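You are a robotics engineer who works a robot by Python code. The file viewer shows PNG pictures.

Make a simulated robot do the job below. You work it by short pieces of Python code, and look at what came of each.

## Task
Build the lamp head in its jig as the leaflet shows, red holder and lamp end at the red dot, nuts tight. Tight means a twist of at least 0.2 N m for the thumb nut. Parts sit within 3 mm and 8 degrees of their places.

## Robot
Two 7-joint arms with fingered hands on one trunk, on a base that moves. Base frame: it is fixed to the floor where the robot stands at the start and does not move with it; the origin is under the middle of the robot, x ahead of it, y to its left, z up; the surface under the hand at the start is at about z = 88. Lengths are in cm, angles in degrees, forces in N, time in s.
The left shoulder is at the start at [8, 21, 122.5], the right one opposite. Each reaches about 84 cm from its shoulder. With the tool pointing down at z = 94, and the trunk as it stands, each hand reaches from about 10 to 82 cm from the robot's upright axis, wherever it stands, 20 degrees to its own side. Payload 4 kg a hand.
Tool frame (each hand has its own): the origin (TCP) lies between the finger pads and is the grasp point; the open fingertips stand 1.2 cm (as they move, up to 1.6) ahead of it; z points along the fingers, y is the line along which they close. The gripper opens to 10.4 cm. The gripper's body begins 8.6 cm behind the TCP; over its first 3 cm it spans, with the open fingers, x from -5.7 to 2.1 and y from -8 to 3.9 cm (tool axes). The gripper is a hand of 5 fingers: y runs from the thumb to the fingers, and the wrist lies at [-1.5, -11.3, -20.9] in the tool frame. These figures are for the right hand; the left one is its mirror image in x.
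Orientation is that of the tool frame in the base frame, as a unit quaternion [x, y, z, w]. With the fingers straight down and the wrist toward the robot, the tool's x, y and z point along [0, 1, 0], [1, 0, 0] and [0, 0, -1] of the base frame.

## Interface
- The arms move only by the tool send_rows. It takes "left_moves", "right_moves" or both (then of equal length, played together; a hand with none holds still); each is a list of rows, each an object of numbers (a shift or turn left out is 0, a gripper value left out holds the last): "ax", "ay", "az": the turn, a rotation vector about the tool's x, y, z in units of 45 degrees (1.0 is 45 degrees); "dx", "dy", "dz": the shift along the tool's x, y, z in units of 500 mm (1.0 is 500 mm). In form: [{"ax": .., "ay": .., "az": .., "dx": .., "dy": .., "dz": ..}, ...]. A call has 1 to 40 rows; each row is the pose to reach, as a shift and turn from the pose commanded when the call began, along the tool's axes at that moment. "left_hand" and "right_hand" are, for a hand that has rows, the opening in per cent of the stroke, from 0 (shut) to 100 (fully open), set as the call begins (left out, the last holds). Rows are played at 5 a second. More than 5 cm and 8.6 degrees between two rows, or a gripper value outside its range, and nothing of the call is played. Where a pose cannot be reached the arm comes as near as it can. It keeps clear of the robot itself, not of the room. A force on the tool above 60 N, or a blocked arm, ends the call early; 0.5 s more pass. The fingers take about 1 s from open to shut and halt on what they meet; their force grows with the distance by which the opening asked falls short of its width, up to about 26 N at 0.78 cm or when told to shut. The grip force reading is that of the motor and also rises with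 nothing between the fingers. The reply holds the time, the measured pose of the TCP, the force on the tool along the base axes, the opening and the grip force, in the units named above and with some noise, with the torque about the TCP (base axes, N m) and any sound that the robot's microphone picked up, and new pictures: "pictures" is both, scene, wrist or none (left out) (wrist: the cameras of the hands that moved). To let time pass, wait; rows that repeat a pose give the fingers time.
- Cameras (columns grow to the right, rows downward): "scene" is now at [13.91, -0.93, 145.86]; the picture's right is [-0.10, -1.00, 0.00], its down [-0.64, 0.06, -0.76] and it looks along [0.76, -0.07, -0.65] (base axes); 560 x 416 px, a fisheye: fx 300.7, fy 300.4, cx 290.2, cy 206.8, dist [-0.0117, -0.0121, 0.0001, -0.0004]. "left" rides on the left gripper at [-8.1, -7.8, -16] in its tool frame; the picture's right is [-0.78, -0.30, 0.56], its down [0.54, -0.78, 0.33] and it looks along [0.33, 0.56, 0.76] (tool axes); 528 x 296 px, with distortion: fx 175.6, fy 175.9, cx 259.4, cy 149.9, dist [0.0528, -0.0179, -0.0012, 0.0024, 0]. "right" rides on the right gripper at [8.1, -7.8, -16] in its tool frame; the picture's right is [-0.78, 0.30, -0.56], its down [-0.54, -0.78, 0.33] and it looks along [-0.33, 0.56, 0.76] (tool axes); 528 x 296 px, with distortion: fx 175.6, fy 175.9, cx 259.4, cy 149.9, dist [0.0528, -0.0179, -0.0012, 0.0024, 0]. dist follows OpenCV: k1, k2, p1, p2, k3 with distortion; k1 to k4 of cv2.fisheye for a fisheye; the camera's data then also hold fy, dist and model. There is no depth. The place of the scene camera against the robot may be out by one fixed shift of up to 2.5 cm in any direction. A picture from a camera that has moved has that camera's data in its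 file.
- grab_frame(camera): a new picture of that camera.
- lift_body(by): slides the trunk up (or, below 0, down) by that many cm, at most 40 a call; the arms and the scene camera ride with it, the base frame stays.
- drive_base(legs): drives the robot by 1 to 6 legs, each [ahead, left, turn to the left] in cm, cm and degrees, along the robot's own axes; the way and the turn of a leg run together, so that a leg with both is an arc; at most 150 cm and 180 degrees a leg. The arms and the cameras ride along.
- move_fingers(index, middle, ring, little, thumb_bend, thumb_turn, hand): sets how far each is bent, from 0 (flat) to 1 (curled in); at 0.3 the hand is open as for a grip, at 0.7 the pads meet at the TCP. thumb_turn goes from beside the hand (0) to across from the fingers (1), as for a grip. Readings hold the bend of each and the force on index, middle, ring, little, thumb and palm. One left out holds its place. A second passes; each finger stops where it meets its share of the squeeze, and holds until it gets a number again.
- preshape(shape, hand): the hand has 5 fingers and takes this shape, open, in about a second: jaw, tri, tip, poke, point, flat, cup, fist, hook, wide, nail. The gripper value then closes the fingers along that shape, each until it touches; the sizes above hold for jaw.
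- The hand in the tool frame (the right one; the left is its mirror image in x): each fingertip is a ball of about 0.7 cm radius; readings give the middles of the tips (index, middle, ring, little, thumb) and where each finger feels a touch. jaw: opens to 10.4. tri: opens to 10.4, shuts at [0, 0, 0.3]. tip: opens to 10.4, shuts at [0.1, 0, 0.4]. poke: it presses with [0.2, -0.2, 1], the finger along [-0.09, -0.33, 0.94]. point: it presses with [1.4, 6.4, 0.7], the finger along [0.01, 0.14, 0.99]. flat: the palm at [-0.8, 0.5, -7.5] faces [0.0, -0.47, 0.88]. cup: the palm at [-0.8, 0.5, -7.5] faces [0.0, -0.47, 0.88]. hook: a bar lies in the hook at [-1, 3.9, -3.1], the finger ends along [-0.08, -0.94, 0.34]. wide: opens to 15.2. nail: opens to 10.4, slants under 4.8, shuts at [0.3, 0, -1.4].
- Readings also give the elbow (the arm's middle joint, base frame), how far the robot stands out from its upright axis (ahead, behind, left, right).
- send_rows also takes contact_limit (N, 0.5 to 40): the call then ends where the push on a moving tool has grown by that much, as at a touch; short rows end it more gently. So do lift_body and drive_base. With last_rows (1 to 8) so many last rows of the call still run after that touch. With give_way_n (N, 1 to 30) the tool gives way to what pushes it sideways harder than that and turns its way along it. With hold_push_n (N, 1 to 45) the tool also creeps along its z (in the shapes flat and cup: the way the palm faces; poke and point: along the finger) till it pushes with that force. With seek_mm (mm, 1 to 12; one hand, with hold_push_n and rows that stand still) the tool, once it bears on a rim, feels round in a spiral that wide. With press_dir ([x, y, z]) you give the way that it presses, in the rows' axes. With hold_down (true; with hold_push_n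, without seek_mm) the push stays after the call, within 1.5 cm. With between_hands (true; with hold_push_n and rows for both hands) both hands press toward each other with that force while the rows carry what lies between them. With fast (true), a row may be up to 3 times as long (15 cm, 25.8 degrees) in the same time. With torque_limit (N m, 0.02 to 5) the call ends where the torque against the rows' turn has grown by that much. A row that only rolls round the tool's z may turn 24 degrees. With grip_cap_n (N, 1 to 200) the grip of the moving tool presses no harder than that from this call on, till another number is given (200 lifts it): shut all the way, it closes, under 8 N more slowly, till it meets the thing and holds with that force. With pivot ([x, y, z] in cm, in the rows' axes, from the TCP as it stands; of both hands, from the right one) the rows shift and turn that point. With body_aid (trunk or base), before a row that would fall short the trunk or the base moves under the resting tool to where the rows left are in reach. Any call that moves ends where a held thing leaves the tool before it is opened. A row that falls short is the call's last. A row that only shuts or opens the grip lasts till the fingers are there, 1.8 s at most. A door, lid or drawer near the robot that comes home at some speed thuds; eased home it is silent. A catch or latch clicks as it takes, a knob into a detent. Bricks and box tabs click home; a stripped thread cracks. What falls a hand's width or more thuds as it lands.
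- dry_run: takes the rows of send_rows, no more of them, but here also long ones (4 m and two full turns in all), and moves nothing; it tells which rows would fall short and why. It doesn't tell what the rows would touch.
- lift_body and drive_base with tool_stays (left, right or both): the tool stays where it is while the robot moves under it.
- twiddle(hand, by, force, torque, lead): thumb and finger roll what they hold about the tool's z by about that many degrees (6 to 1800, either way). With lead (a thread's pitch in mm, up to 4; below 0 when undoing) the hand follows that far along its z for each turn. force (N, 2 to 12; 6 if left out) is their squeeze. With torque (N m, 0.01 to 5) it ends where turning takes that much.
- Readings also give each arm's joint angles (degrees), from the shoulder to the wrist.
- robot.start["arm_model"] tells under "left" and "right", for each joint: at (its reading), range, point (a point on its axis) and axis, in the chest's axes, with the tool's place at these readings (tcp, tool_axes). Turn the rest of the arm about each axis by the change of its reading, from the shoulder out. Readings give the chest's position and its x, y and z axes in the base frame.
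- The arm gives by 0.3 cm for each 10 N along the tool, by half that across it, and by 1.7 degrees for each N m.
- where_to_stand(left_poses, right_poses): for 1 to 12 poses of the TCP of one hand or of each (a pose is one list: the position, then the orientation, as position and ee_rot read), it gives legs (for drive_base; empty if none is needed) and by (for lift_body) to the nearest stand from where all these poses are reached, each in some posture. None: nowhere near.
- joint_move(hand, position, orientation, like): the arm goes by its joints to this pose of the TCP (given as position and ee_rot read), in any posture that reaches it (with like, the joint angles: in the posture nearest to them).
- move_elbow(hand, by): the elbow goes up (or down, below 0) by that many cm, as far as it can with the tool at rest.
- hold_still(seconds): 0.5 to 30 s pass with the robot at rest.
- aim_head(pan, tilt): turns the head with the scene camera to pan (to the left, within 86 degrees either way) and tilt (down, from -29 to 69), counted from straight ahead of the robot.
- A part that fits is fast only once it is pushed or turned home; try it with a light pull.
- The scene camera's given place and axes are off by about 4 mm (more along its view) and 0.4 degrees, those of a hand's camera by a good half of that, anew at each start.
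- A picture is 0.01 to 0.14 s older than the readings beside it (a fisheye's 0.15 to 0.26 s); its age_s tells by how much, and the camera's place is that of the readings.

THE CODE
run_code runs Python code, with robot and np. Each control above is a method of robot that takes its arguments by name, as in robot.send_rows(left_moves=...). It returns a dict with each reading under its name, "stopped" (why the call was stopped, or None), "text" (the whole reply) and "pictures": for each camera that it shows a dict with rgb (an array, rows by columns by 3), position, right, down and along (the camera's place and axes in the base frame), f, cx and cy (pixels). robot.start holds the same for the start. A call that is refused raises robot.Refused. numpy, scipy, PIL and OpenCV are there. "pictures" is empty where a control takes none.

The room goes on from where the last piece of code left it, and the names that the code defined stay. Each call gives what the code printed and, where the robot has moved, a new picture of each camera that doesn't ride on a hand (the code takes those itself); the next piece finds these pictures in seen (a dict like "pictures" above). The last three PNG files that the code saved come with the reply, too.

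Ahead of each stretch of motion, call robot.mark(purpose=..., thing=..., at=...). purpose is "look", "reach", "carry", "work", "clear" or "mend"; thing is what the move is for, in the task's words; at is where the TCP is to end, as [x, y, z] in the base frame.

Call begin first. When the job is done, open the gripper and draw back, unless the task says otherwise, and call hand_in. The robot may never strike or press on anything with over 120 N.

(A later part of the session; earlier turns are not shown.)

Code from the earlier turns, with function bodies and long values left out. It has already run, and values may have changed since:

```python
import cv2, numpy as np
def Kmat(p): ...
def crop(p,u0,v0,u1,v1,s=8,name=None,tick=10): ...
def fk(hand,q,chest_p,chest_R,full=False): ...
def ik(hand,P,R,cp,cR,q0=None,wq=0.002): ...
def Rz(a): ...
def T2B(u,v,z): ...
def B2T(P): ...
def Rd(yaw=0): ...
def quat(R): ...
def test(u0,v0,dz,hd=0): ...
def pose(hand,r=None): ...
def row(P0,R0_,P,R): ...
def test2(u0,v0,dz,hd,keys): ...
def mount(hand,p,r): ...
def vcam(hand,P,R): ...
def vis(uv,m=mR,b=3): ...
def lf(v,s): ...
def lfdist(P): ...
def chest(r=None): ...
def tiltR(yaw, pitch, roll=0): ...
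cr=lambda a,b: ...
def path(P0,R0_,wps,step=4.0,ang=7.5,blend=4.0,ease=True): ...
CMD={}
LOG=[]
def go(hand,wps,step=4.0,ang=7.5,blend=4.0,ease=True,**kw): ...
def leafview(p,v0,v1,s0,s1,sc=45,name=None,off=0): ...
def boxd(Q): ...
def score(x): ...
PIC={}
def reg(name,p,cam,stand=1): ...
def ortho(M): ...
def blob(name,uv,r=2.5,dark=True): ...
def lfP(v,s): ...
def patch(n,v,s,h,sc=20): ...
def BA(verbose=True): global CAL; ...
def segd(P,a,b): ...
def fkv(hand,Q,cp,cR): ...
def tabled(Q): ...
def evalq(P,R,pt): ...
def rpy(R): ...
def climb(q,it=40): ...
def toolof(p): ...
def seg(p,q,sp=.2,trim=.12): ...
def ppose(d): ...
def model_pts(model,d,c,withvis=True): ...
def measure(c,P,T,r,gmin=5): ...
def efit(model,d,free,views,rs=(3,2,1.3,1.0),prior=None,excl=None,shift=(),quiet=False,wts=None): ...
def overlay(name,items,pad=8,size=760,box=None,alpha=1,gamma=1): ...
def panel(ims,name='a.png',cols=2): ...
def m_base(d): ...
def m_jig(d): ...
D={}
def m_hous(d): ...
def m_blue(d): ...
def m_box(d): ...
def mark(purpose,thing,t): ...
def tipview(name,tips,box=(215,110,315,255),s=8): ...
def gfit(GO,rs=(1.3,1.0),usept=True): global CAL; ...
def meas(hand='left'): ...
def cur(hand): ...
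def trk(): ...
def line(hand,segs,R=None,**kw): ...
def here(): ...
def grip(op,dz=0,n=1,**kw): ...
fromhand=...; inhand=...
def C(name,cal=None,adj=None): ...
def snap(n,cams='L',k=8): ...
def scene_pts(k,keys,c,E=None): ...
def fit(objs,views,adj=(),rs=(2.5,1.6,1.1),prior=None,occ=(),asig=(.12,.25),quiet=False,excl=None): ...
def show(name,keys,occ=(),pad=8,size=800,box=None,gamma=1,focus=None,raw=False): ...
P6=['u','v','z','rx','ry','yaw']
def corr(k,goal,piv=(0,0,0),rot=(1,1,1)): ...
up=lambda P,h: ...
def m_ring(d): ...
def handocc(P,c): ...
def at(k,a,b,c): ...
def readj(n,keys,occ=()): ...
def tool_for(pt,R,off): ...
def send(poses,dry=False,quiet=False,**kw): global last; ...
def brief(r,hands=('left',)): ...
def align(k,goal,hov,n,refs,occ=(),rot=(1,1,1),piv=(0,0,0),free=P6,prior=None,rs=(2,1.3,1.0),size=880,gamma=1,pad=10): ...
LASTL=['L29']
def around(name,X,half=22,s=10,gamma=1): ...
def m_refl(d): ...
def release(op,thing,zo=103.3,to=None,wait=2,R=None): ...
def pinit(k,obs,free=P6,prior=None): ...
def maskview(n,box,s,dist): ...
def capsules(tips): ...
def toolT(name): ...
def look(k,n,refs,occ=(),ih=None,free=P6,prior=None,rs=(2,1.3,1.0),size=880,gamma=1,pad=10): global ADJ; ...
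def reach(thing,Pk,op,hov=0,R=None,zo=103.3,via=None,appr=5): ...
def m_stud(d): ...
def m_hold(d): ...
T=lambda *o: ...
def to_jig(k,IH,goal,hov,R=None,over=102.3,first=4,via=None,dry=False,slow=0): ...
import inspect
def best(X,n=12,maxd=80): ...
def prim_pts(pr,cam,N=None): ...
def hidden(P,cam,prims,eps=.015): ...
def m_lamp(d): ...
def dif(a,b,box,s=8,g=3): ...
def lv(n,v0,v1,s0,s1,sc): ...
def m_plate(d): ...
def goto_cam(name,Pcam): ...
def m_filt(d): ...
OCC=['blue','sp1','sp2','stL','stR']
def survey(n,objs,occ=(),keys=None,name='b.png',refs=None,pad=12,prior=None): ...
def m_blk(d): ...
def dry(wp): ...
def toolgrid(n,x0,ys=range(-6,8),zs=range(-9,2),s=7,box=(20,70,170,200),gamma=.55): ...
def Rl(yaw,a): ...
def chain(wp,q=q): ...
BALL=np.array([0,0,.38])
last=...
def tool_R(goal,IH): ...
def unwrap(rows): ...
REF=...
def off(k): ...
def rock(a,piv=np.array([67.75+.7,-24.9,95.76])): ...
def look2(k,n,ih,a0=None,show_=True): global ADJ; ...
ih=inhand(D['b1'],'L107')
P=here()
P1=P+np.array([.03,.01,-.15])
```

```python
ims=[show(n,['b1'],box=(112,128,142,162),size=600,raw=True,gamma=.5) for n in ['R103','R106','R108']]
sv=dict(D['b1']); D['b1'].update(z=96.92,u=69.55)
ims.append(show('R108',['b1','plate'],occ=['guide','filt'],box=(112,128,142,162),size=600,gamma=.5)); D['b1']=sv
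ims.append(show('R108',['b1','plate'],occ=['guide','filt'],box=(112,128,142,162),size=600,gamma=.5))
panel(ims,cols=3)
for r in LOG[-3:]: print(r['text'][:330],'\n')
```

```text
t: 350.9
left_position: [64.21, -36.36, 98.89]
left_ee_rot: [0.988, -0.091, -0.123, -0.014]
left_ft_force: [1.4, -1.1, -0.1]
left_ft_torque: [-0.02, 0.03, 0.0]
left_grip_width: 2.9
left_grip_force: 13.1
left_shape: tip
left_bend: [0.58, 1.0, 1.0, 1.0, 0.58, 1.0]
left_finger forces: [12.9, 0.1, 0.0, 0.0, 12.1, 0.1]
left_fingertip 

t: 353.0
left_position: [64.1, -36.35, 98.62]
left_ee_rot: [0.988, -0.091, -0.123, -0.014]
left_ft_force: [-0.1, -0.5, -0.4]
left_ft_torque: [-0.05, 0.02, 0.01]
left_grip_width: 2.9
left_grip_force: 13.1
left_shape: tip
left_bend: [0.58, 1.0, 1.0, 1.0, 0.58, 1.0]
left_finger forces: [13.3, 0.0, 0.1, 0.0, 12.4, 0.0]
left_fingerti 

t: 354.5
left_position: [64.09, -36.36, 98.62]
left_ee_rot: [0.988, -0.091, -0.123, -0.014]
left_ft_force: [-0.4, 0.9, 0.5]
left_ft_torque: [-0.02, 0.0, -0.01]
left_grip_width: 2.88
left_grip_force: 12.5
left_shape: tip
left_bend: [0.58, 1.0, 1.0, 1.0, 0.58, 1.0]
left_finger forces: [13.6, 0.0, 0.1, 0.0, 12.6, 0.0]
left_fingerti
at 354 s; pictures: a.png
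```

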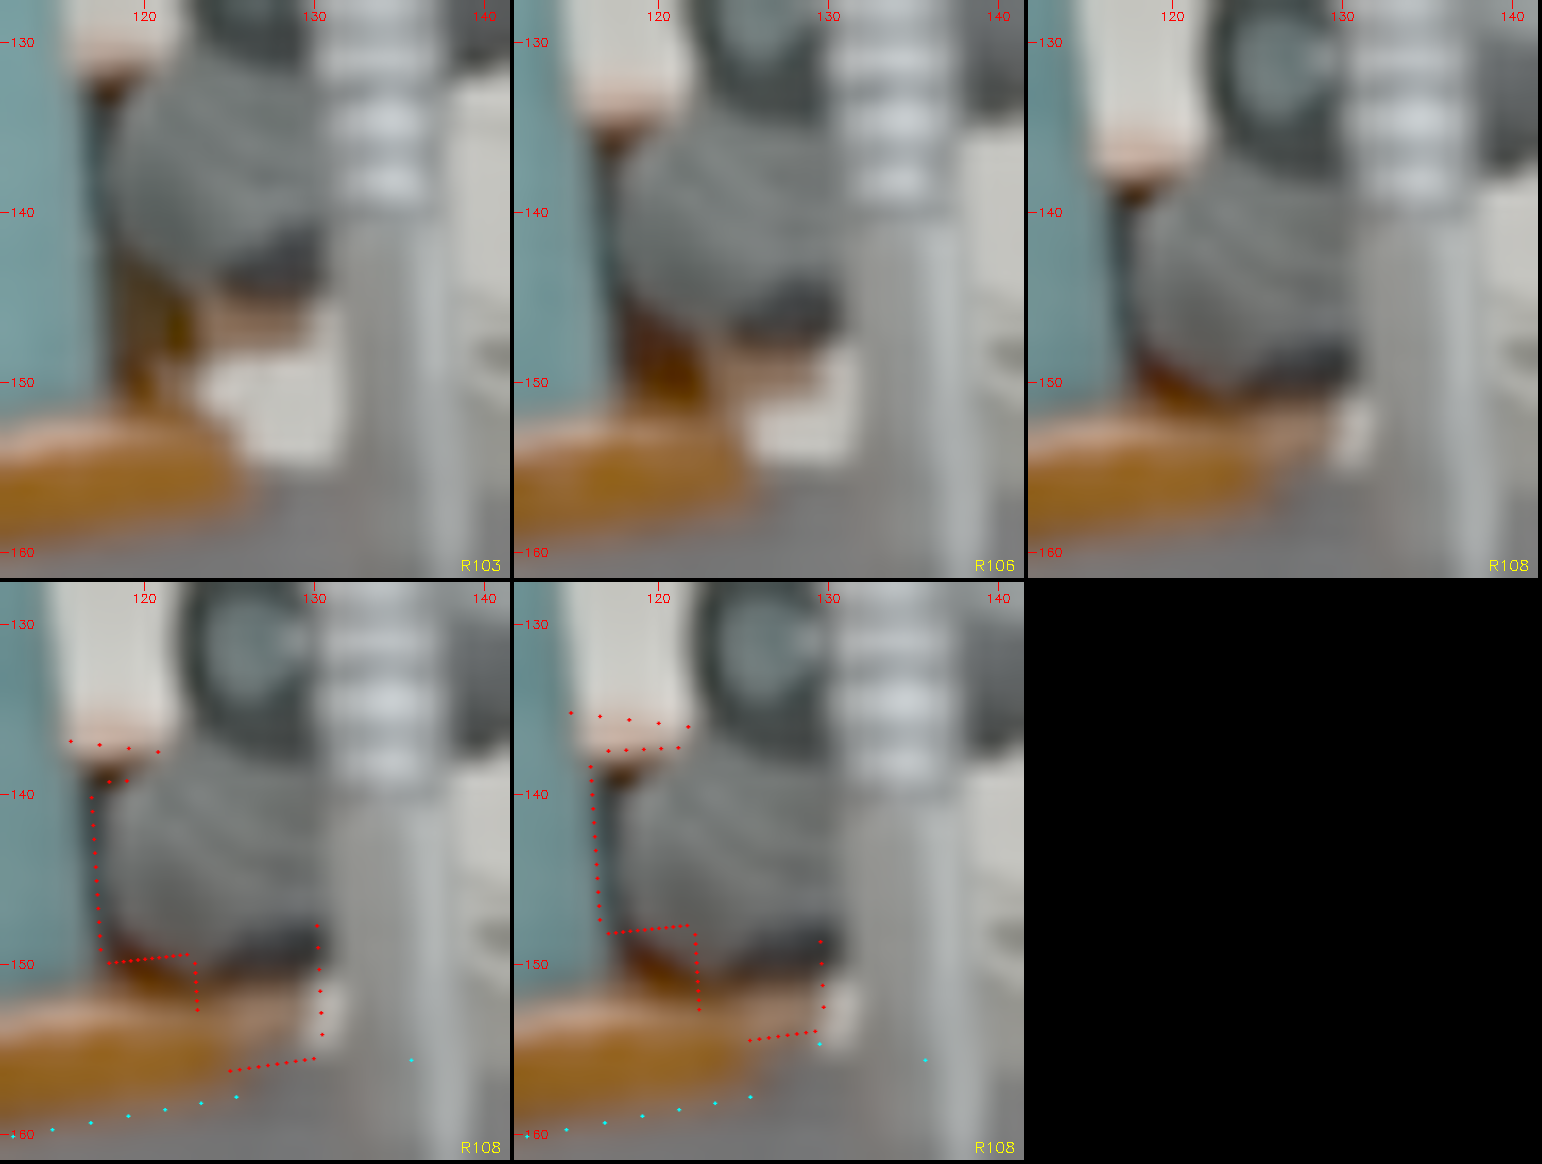

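```python
CMD['left']=meas('left')
P0,Rr=cur('left'); P=B2T(P0)
mark('clear','copper block',[P[0]+.5,P[1],105])
pp=[(P0,Rr)]*3+path(P0,Rr,[(T2B(P[0]+.4,P[1],101),Rr),(T2B(P[0]+.5,P[1],105),Rr)],step=3,blend=1)
send({'left':pp},left_hand=44); trk()
D['b1'].update(z=96.96,u=69.55,rx=0,ry=0,yaw=179.5); D['filt'].update(z=96.66,rx=0,ry=0)
snap(109,'LR',10); V=['L109','R109']
for c in 'LR': PIC[c+'109']['adj']=PIC[c+'106']['adj'].copy()
fit({'jig':[],'base':[],'plate':[],'guide':[]},V,adj=V,occ=OCC+['b1','filt'],rs=(3,2),quiet=True)
fit({'jig':[],'base':[],'plate':P6,'filt':['u','v','yaw'],'guide':P6,'b1':P6},V,adj=V,occ=OCC,rs=(2,1.3,1),prior={'rx':1,'ry':3,'yaw':1,'u':.15,'v':.15,'z':.15}); LASTL[0]='L109'
panel([show(x,['b1','guide','plate','filt'],occ=OCC,pad=16,focus=['b1','guide','filt'],size=900,gamma=.65) for x in V])
```

```text
t=357.4 stopped=no
 left T=[ 69.96 -24.95 105.  ] rpy=[-14.1    0.31 -90.76] F=[-1.22 -0.01  0.6 ] M=[-0.02 -0.    0.01] w=4.59 gf=0.0 ff=[0.0, 0.0, 0.0, 0.0, 0.0, 0.0] q=[ -9.  89. -82.  45. 114. -70. -31.]
 trk [ 0.01 -0.04  0.   -0.01 -0.17  0.07]
plate u=67.73(0.01) v=-24.85(0.01) z=95.79(0.01) rx=-0.17(0.13) ry=0.09(0.31) yaw=-0.48(0.10) {'L109': 174, 'R109': 173}
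filt u=67.70(0.01) v=-24.98(0.02) yaw=-0.67(0.35) {'L109': 95, 'R109': 62}
guide u=67.67(0.02) v=-24.95(0.02) z=97.29(0.01) rx=-0.31(0.23) ry=-0.44(0.30) yaw=-0.79(0.35) {'L109': 96, 'R109': 63}
b1 u=69.49(0.03) v=-24.87(0.03) z=96.95(0.02) rx=0.25(0.65) ry=-1.68(1.06) yaw=180.60(0.56) {'L109': 66, 'R109': 58}
 adj {'L109': array([-0.1 , -0.28, -0.15, -0.54,  0.04,  0.16]), 'R109': array([-0.12,  0.03,  0.01, -0.25,  0.04, -0.14])}
 res 0.15
at 357 s; pictures: scene, a.png
```

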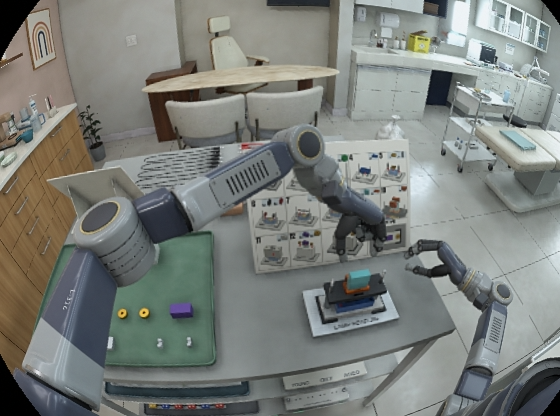

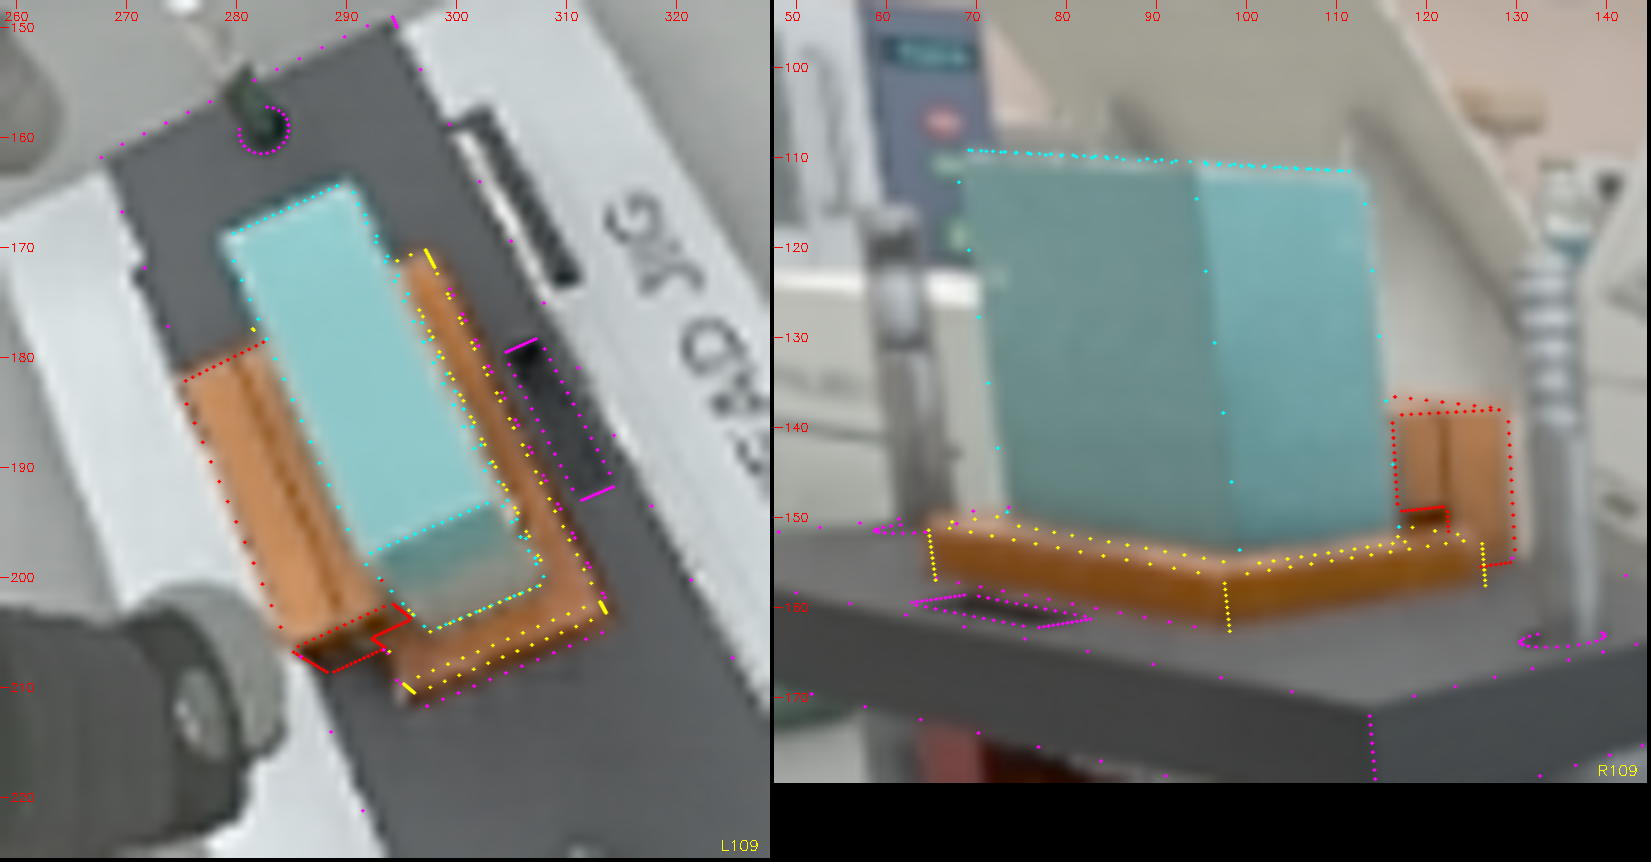

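```python
CMD['left']=meas('left')
Rk=Rl(-90.4,33)
pin=at('b2',.05,0,1.38); Pk=tool_for(pin,Rk,BALL); print(pin,Pk)
mark('reach','copper block',Pk)
wp=[(T2B(68,-10,105),Rl(-90,0)),(T2B(64.2,36,99),Rk),(T2B(*up(Pk,5)),Rk),(T2B(*up(Pk,2.6)),Rk)]
t=go('left',wp,blend=3,dry=True); print(t)
if 'short' not in t:
    go('left',wp,blend=3,left_hand=48); trk(); print(last['left_fingertips'])
    snap(110,'L',12); PIC['L110']['adj']=np.zeros(6); D['b2']['tab']=0
    fit({'b2':[]},['L110'],adj=['L110'],rs=(3,2,1.3,1))
    P,R=toolT('L110'); print('ball',P+R@BALL,'pin',pin)
    panel([show('L110',['b2'],pad=35,size=1000)],'b.png',1)
```

```text
[64.37 40.55 90.95] [64.16 40.55 91.27]
every row is in reach
left fingertips at the last pose, as now bent (base frame): [[69.8, 26.0, 93.5], [68.3, 29.6, 98.2], [69.2, 29.9, 99.8], [69.9, 29.9, 101.0], [70.7, 32.0, 93.5]]
t=362.5 stopped=no
 left T=[64.1  40.47 93.81] rpy=[ 32.81  -0.12 -90.66] F=[0.69 0.12 0.4 ] M=[0.03 0.01 0.  ] w=4.94 gf=0.1 ff=[0.0, 0.1, 0.0, 0.1, 0.0, 0.0] q=[ 106.   56.  -74.   86.  101.  -88. -121.]
 trk [-0.06 -0.08 -0.06 -0.12  0.19 -0.26]
[[0.09, 3.22, 0.37], [0.89, -0.31, -4.67], [2.5, -0.68, -5.65], [3.72, -0.81, -6.27], [0.06, -3.29, 0.36]]
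 adj {'L110': array([-0.05,  0.04, -0.18, -0.1 , -0.02, -0.04])}
 res 0.1
ball [64.24 40.61 93.62] pin [64.37 40.55 90.95]
at 363 s; pictures: scene, b.png
```

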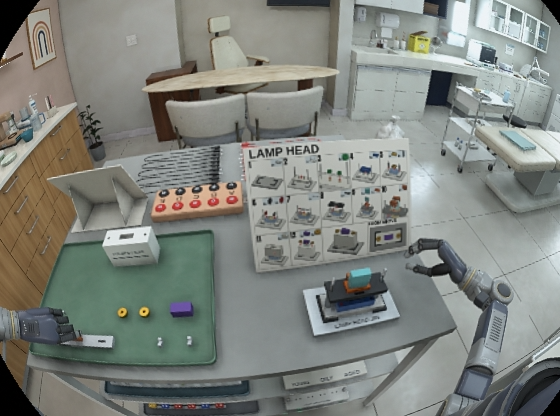

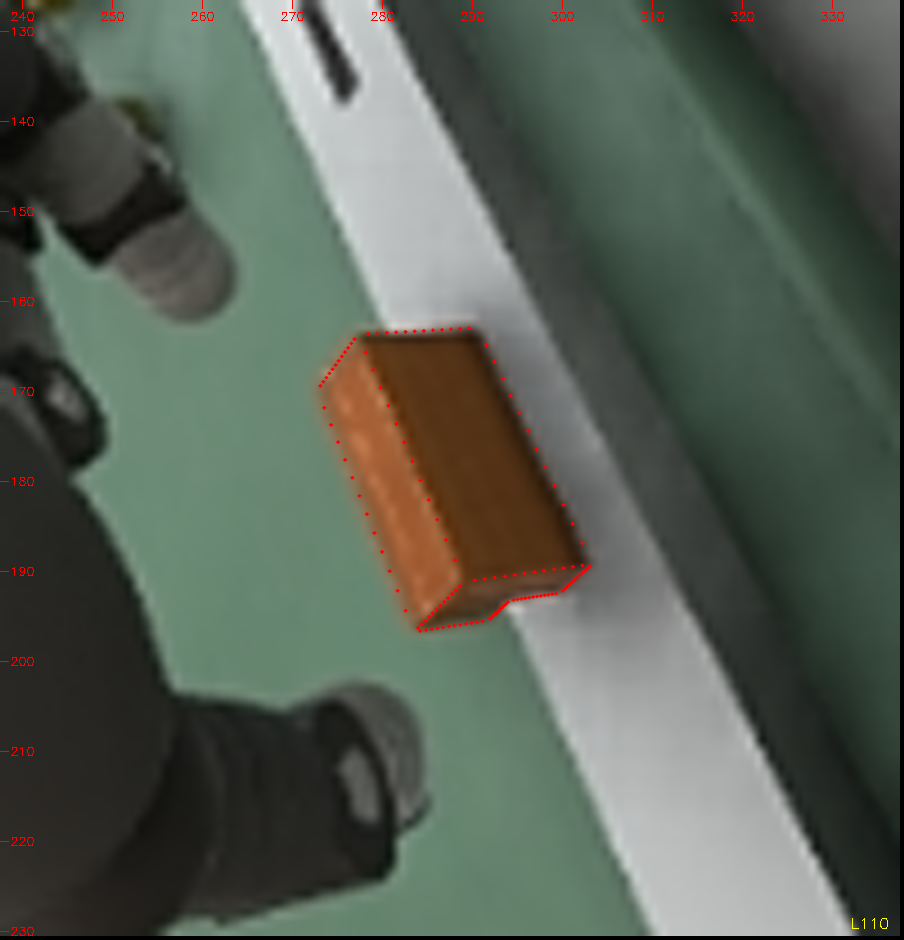

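```python
Pc=here()+pin-(P+R@BALL)+np.array([-.05,0,0])
line('left',[(up(Pc,1.0),.7),(Pc,.35),(Pc,1)],contact_limit=3)
snap(111,'L',10); PIC['L111']['adj']=PIC['L110']['adj'].copy(); fit({'b2':[]},['L111'],adj=['L111'],rs=(2,1.3,1))
P,R=toolT('L111'); print('ball',P+R@BALL,'pin',pin)
e=pin-(P+R@BALL)
if np.linalg.norm(e)<.22:
    r=grip(0,n=1,grip_cap_n=13)
    snap(112,'L',10); PIC['L112']['adj']=PIC['L111']['adj'].copy(); fit({'b2':[]},['L112'],adj=['L112'],rs=(2,1.3,1))
    IH=inhand(D['b2'],'L112'); print(IH)
    if r['left_grip_force']>8:
        mark('carry','copper block',[65.7,-24.9,98.6])
        P0,Rr=cur('left')
        r=send({'left':[(P0+[0,0,h],Rr) for h in (.25,.5,.8,1.1,1.6,2.4,3.4,4.2)]}); trk()
        snap(113,'L',10); PIC['L113']['adj']=PIC['L112']['adj'].copy(); D['b2']=fromhand(D['b2'],IH,'L113'); D['b2']['tab']=.62
        fit({'b2':P6+['tab','tb','to']},['L113'],rs=(2,1.3,1),prior={'z':.08,'u':.08,'v':.08,'rx':1,'ry':2,'yaw':1,'to':.1})
        IH=inhand(D['b2'],'L113'); print(IH); LASTL[0]='L113'
        panel([show('L113',['b2'],pad=15,size=900,gamma=.7),show('L113',['b2'],pad=15,size=900,gamma=.6,raw=True)],'b.png',2)
```

```text
t=364.2 stopped=no
 left T=[64.17 40.45 91.22] rpy=[ 32.76  -0.29 -90.62] F=[-0.87  0.36  0.2 ] M=[-0.02 -0.01 -0.04] w=4.94 gf=0.0 ff=[0.0, 0.0, 0.0, 0.0, 0.1, 0.0] q=[ 106.   54.  -77.   84.  100.  -86. -124.]
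 trk [-0.07 -0.04  0.02 -0.29  0.25 -0.22]
 adj {'L111': array([-0.03,  0.  , -0.18, -0.07,  0.04, -0.04])}
 res 0.1
ball [64.27 40.56 91.  ] pin [64.37 40.55 90.95]
t=365.7 stopped=no
 left T=[64.2  40.45 91.2 ] rpy=[ 32.74  -0.3  -90.61] F=[-0.91  0.55 -0.6 ] M=[-0.01  0.02  0.02] w=3.14 gf=13.3 ff=[11.8, 0.0, 0.0, 0.0, 11.8, 0.0] q=[ 106.   54.  -77.   84.  100.  -86. -124.]
 left_mean force: [-0.12, -0.28, -0.07] | left_touch: [[0.02, 1.82, 0.38], -, -, -, [-0.04, -1.84, 0.25]]
 tips [[0.03, 2.22, 0.43], [0.73, -0.29, -5.23], [2.41, -0.78, -6.01], [3.58, -0.86, -6.6], [0.06, -2.29, 0.27]]
 adj {'L112': array([-0.02,  0.01, -0.17,  0.02,  0.05,  0.08])}
 res 0.08
(array([-0.73, -0.01,  1.57]), array([[ 0.84, -0.  ,  0.54],
       [-0.01, -1.  ,  0.  ],
       [ 0.54, -0.01, -0.84]]))
t=367.7 stopped=no
 left T=[64.11 40.44 95.47] rpy=[ 32.75  -0.23 -90.59] F=[-0.4  -1.19 -0.6 ] M=[0.01 0.   0.04] w=3.15 gf=12.9 ff=[11.8, 0.0, 0.0, 0.1, 12.0, 0.0] q=[ 105.   58.  -73.   87.  102.  -89. -119.]
 left_touch: [[-0.06, 1.85, 0.39], -, -, -, [0.01, -1.84, 0.29]]
 trk [-0.13 -0.04  0.07 -0.23  0.25 -0.2 ]
b2 u=64.23(0.05) v=40.51(0.03) z=93.84(0.03) rx=-0.28(0.64) ry=-0.19(0.83) yaw=0.51(0.85) tab=0.68(0.04) tb=1.95(0.04) to=-0.02(0.05) {'L113': 103}
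 res 0.05
(array([-0.72,  0.01,  1.57]), array([[ 0.84, -0.02,  0.54],
       [-0.02, -1.  , -0.  ],
       [ 0.54, -0.01, -0.84]]))
at 368 s; pictures: scene, b.png
```

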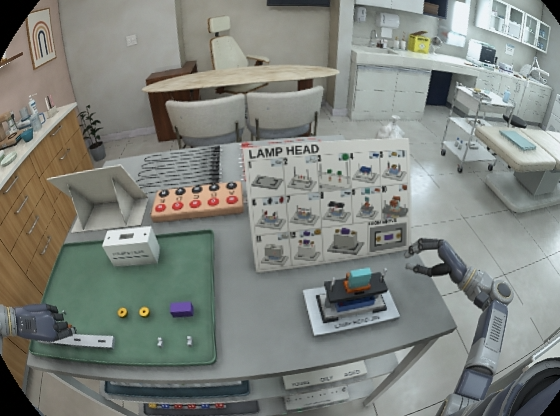

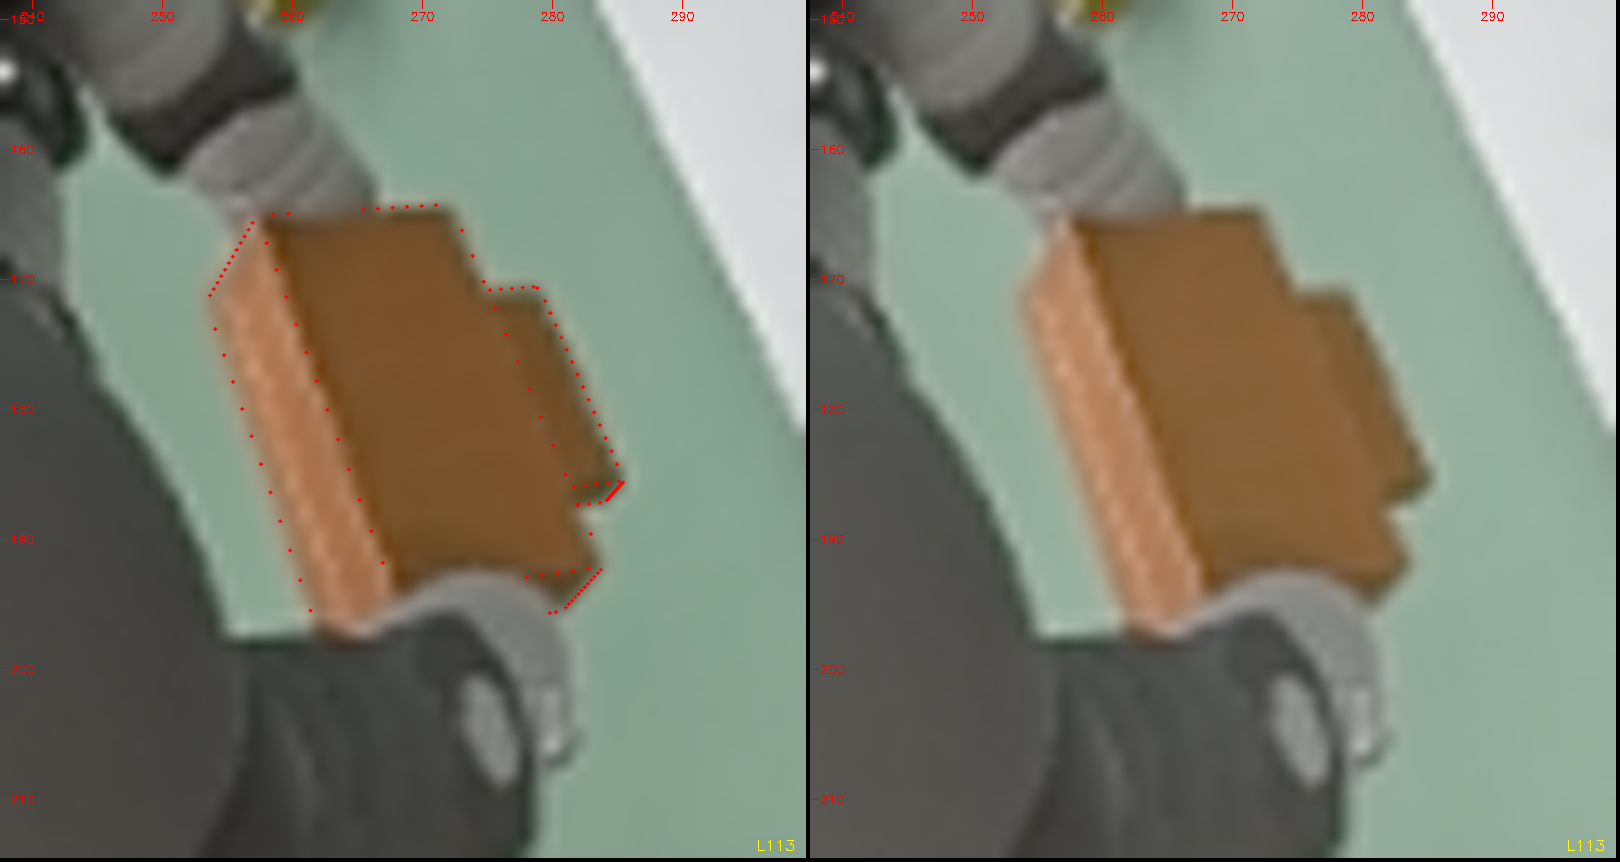

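```python
CMD['left']=meas('left')
pl=D['plate']; gp=at('plate',-1.85,0,pl['h']); G=dict(u=gp[0],v=gp[1],z=gp[2],yaw=pl['yaw']); print(G)
Rg=Rl(-90.8,32.8)
Ph=tool_for(gp+[-.7,0,1.8],Rg,IH[0]); print(Ph)
wp=[(T2B(64.3,37,98),Rg),(T2B(Ph[0],-10,104.5),Rg),(T2B(Ph[0],Ph[1],104.5),Rg),(T2B(*Ph),Rg)]
t=go('left',wp,blend=2.5,dry=True); print(t)
if 'short' not in t:
    go('left',wp,blend=2.5); trk()
    OCC=['blue','sp1','sp2','stL','stR','b1']
    ADJ=dict(L=PIC['L109']['adj'].copy(),R=PIC['R109']['adj'].copy()); look('b2',114,REF,OCC,ih=IH,pad=25,prior={'rx':1,'ry':2,'yaw':1},gamma=.7)
    off('b2'); print(PIC['L114']['adj'],PIC['R114']['adj'])
```

```text
{'u': np.float64(65.88193355784601), 'v': np.float64(-24.83260867273899), 'z': np.float64(96.91805817597506), 'yaw': -0.48044601893011957}
[ 64.94 -24.82 100.43]
every row is in reach
left fingertips at the last pose, as now bent (base frame): [[59.9, -37.8, 99.9], [57.5, -34.9, 105.5], [58.6, -34.8, 107.0], [59.3, -34.9, 108.1], [60.6, -33.3, 99.9]]
t=372.1 stopped=no
 left T=[ 65.27 -24.91 100.19] rpy=[ 32.98  -0.04 -90.59] F=[-0.2  -0.03 -1.4 ] M=[-0.02  0.02 -0.04] w=2.98 gf=13.3 ff=[11.9, 0.0, 0.0, 0.0, 11.8, 0.0] q=[ -6.  67. -76.  93.  34. -68.  -3.]
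 left_touch: [[0.04, 1.69, 0.39], -, -, -, [-0.03, -1.92, 0.32]]
 trk [ 0.33 -0.09 -0.24 -0.04 -0.18  0.21]
 pred [ 65.35 -24.78  98.73   0.02  -0.43   0.64]
b2 u=65.39(0.01) v=-24.72(0.01) z=98.73(0.01) rx=0.40(0.41) ry=0.67(0.56) yaw=-0.86(0.36) {'L114': 79, 'R114': 80}
 res 0.15
 off [-0.49  0.11  1.81  0.4   0.67 -0.38]
[-0.16 -0.04 -0.29 -0.13  0.11  0.11] [-0.11  0.05  0.03 -0.22 -0.01 -0.11]
at 372 s; pictures: scene, a.png
```

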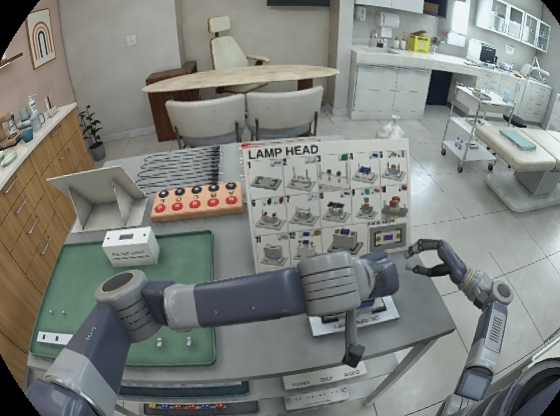

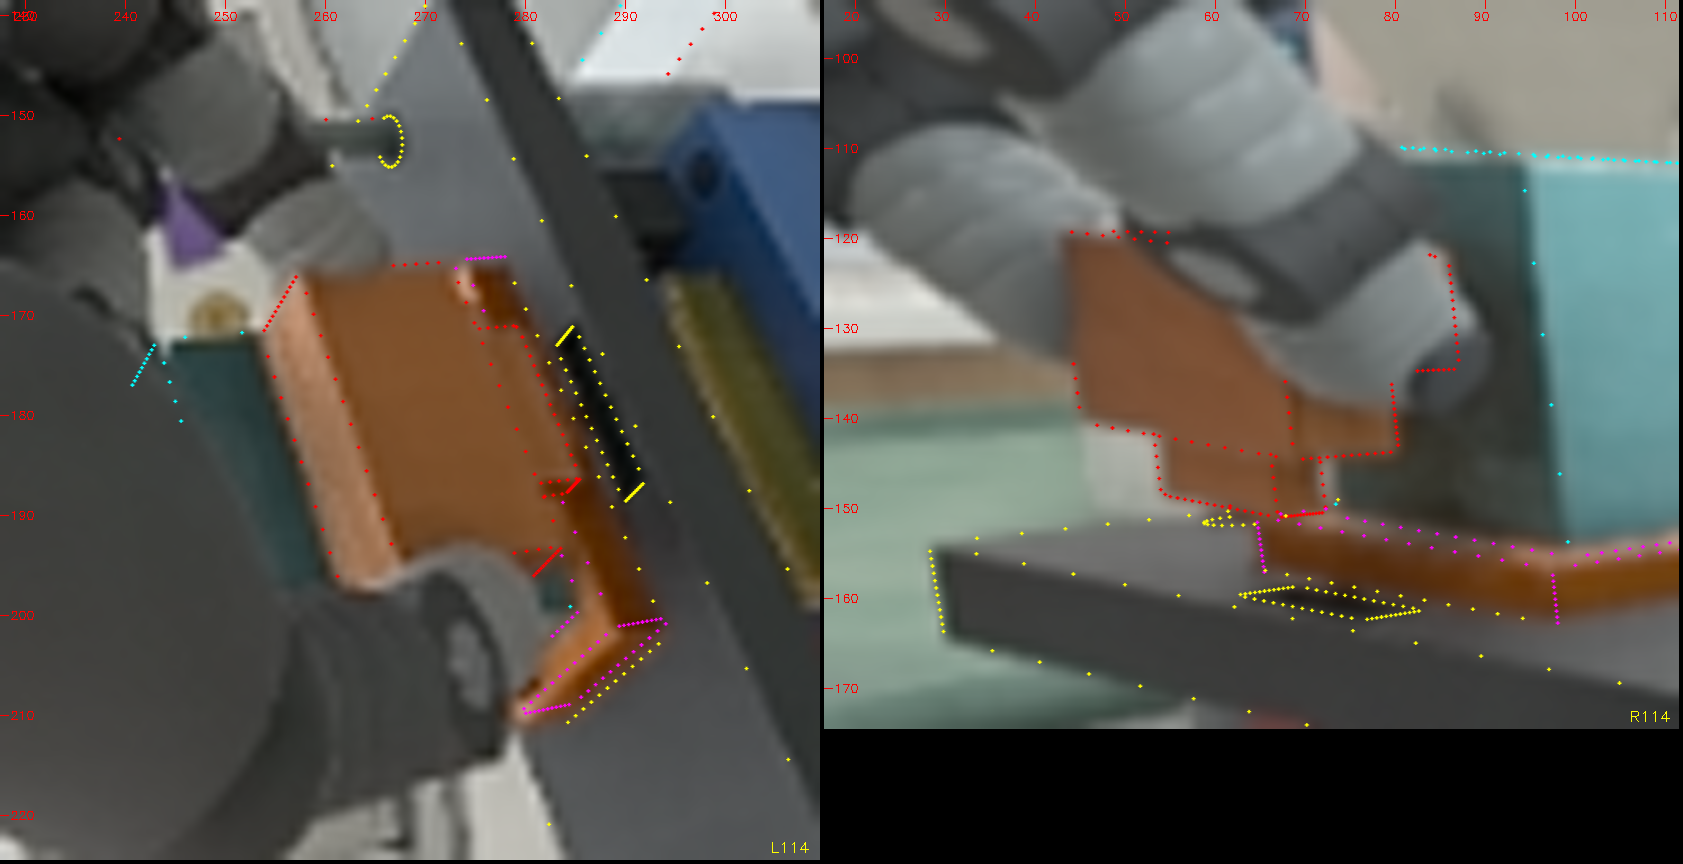

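```python
G2=dict(G); G2['u']-=.06
g=dict(G2); g['z']+=.88; Pg,Rg=corr('b2',g,rot=(.5,.5,.5),piv=(0,0,-.68)); ih=inhand(D['b2'],'L114')
line('left',[(Pg,.22),(Pg,1),(Pg,1)],R=Rg,contact_limit=3)
LASTL[0]='L114'; look2('b2',115,ih)
```

```text
shift [ 0.44 -0.12 -0.93] turn [-0.2  -0.33  0.19]
t=374.4 stopped=no
 left T=[ 65.78 -24.85  99.29] rpy=[ 33.04  -0.01 -90.59] F=[ 0.28  0.15 -0.2 ] M=[ 0.01 -0.01 -0.01] w=2.97 gf=12.9 ff=[12.0, 0.0, 0.0, 0.1, 11.9, 0.1] q=[ -5.  66. -76.  92.  33. -67.  -3.]
 left_mean force: [0.21, 0.01, -0.68] | left_touch: [[-0.02, 1.73, 0.47], -, -, -, [-0.01, -1.94, 0.29]]
 trk [ 0.41  0.08 -0.21  0.2   0.09  0.02]
plate u=67.74(0.02) v=-24.81(0.01) z=95.76(0.02) rx=-0.14(0.12) ry=0.20(0.35) yaw=-0.36(0.11) {'L115': 142, 'R115': 150}
filt u=68.10(0.04) v=-25.05(0.06) z=96.52(0.04) rx=-1.91(1.25) ry=-1.08(1.25) yaw=-2.40(1.61) {'L115': 15, 'R115': 39}
guide u=67.69(0.04) v=-24.90(0.05) z=97.29(0.02) rx=-0.21(0.56) ry=-0.06(0.65) yaw=-0.86(0.82) {'L115': 4, 'R115': 36}
 adj {'L115': array([ 0.04, -0.01, -0.34,  0.11, -0.11, -0.02]), 'R115': array([-0.06,  0.1 ,  0.05, -0.14, -0.12, -0.04])}
 res 0.14
 pred [65.79, -24.65, 97.72, 0.13, 0.57, -1.03]
b2 u=65.81(0.01) v=-24.65(0.01) z=97.72(0.01) rx=0.03(0.36) ry=0.90(0.64) yaw=-0.80(0.34) {'L115': 86, 'R115': 85}
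 res 0.13
tab tip in plate frame [-1.95  0.15  0.14]
at 374 s; pictures: scene, a.png
```

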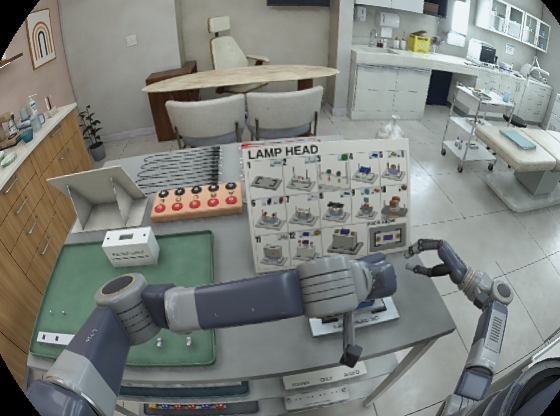

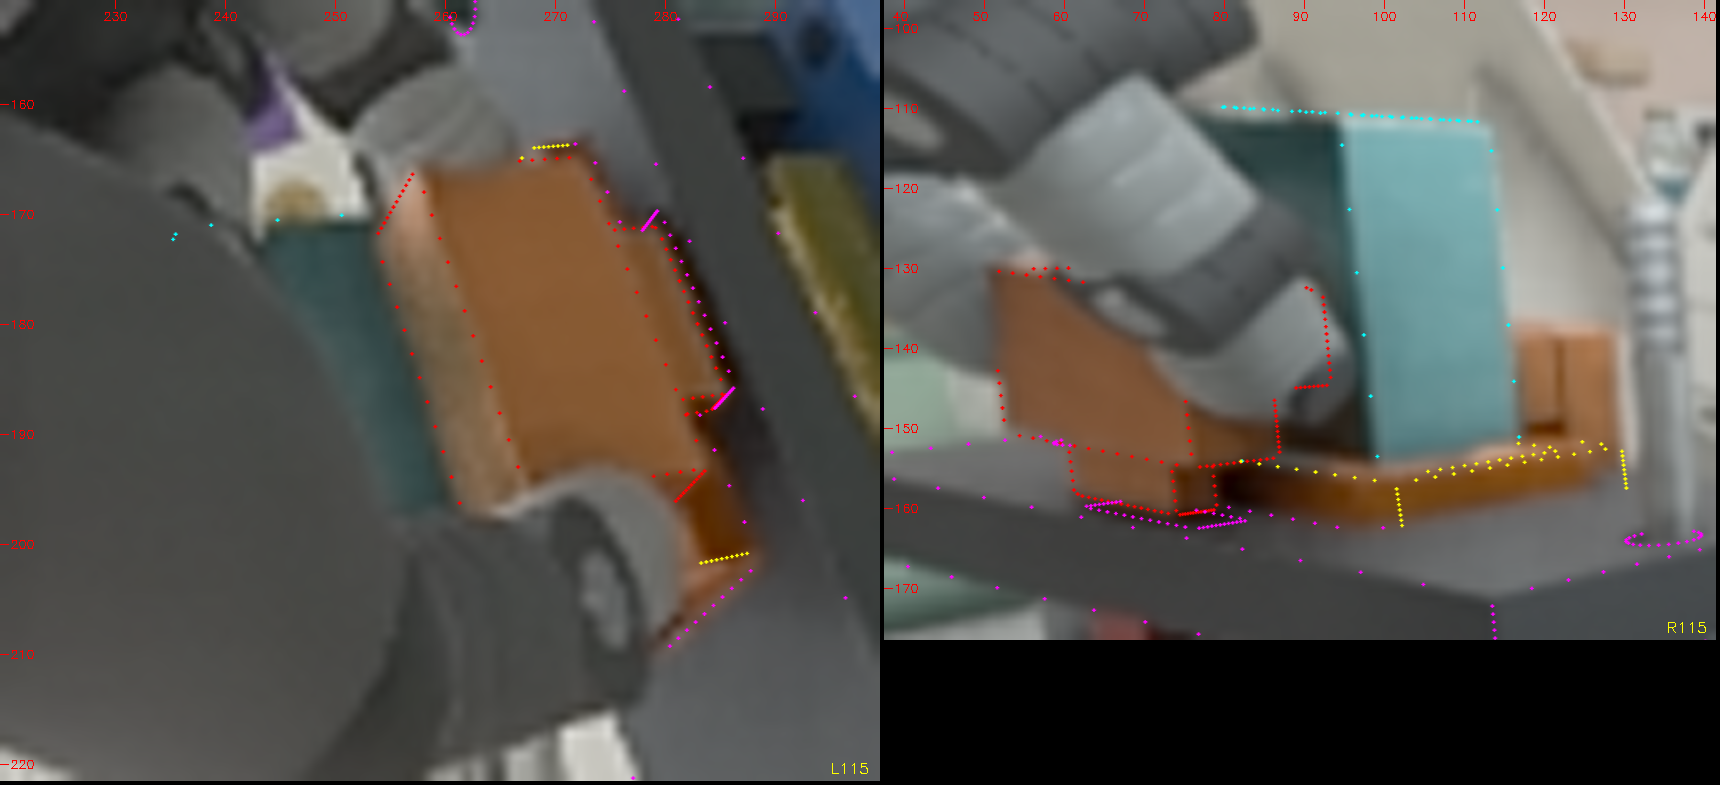

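```python
D['filt'].update(u=67.70,v=-24.91,z=96.66,rx=0,ry=0,yaw=-.7)
src=inspect.getsource(look2).replace("'filt':P6,","").replace("occ=OCC+[k]+others,rs=(4,3,2,1.3,1)","occ=OCC+[k,'filt']+others,rs=(3,2,1.3,1)"); exec(src)
ih=inhand(D['b2'],'L115'); P=here(); P1=P+np.array([.07,-.14,0])
r=line('left',[(P1,.05),(P1,1),(P1,1)],contact_limit=3)
look2('b2',116,ih)
```

```text
t=375.7 stopped=no
 left T=[ 65.84 -25.08  99.27] rpy=[ 32.97   0.03 -90.6 ] F=[ 0.4  -0.54 -1.1 ] M=[ 0.   -0.01 -0.01] w=2.97 gf=13.3 ff=[11.9, 0.0, 0.0, 0.1, 11.9, 0.0] q=[ -6.  66. -76.  91.  33. -67.  -3.]
 left_mean force: [0.24, -0.06, -0.48] | left_touch: [[0.02, 1.72, 0.36], -, -, -, [0.02, -1.92, 0.26]]
 trk [ 0.4  -0.01 -0.23  0.23  0.16  0.01]
plate u=67.74(0.01) v=-24.81(0.01) z=95.77(0.01) rx=-0.04(0.12) ry=-0.18(0.32) yaw=-0.39(0.11) {'L116': 154, 'R116': 153}
guide u=67.68(0.05) v=-24.92(0.05) z=97.28(0.02) rx=-0.69(0.58) ry=-0.06(0.66) yaw=-0.71(0.90) {'L116': 3, 'R116': 37}
 adj {'L116': array([-0.06, -0.01, -0.41,  0.14,  0.  , -0.08]), 'R116': array([-0.08,  0.1 ,  0.06, -0.15, -0.11, -0.05])}
 res 0.14
 pred [65.84, -24.87, 97.78, 0.07, 1.11, -0.8]
b2 u=65.84(0.01) v=-24.87(0.01) z=97.75(0.01) rx=0.25(0.37) ry=1.46(0.59) yaw=-0.67(0.35) {'L116': 82, 'R116': 80}
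 res 0.11
tab tip in plate frame [-1.91 -0.08  0.18]
at 376 s; pictures: scene, a.png
```

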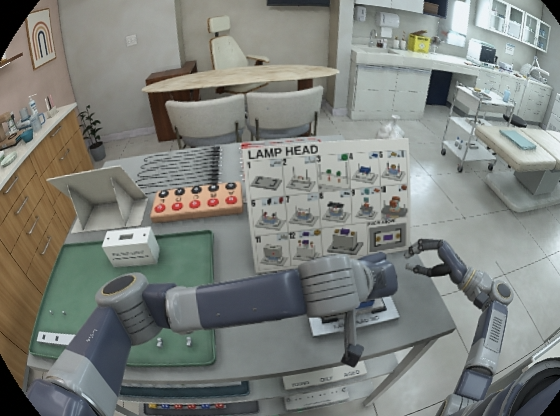

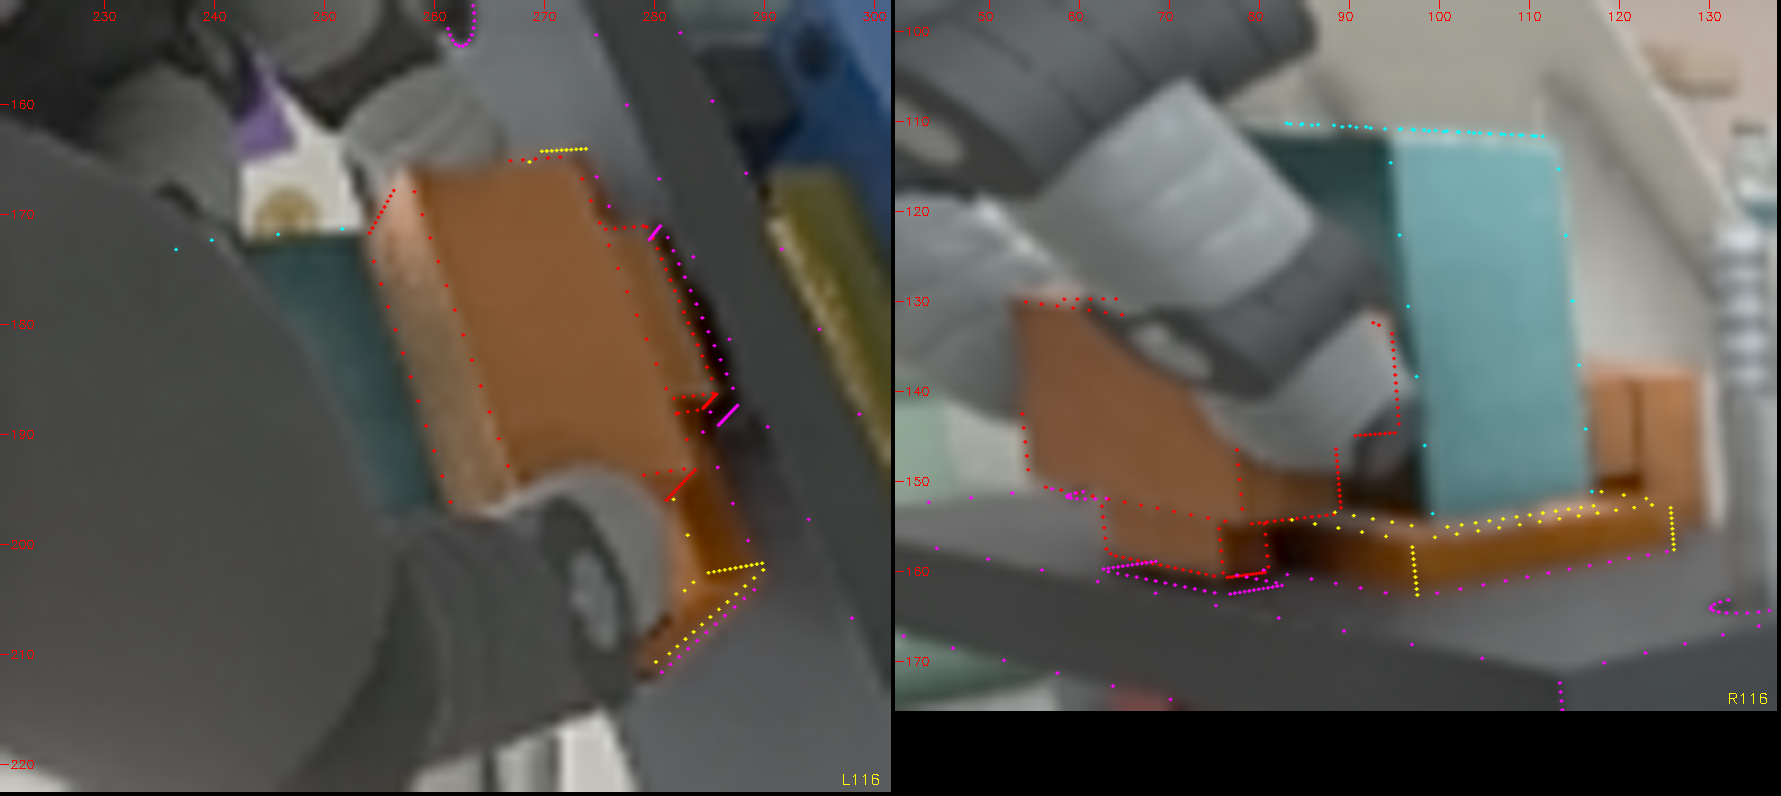

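```python
mark('work','copper block',up(here(),-.85))
ih=inhand(D['b2'],'L116'); P=here(); P1=P+np.array([.04,.035,-.05])
r=line('left',[(P1,.04),(up(P1,-.25),.05),(up(P1,-.25),1)],contact_limit=2)
look2('b2',117,ih)
```

```text
t=377.5 stopped=no
 left T=[ 65.79 -25.14  98.98] rpy=[ 32.98  -0.1  -90.57] F=[ 0.25 -0.26 -1.  ] M=[-0.03  0.01  0.01] w=3.03 gf=12.5 ff=[11.7, 0.0, 0.0, 0.0, 11.8, 0.0] q=[ -5.  65. -76.  91.  33. -66.  -3.]
 left_touch: [[-0.01, 1.74, 0.36], -, -, -, [-0.12, -1.98, 0.32]]
 trk [ 0.31 -0.1  -0.22  0.1   0.15  0.04]
plate u=67.74(0.01) v=-24.81(0.01) z=95.77(0.01) rx=-0.13(0.12) ry=-0.04(0.33) yaw=-0.35(0.11) {'L117': 128, 'R117': 126}
guide u=67.68(0.05) v=-24.90(0.06) z=97.29(0.03) rx=-0.44(0.81) ry=0.26(0.77) yaw=-0.59(0.92) {'L117': 2, 'R117': 27}
 adj {'L117': array([-0.04,  0.14, -0.36,  0.1 , -0.09,  0.09]), 'R117': array([-0.08,  0.1 ,  0.04, -0.1 , -0.07, -0.09])}
 res 0.12
 pred [65.94, -24.84, 97.46, 0.21, 1.26, -0.68]
b2 u=65.86(0.02) v=-24.85(0.02) z=97.44(0.01) rx=-0.18(0.41) ry=1.66(0.85) yaw=-0.14(0.41) {'L117': 56, 'R117': 50}
 res 0.16
tab tip in plate frame [-1.89 -0.05 -0.14]
at 378 s; pictures: scene, a.png
```

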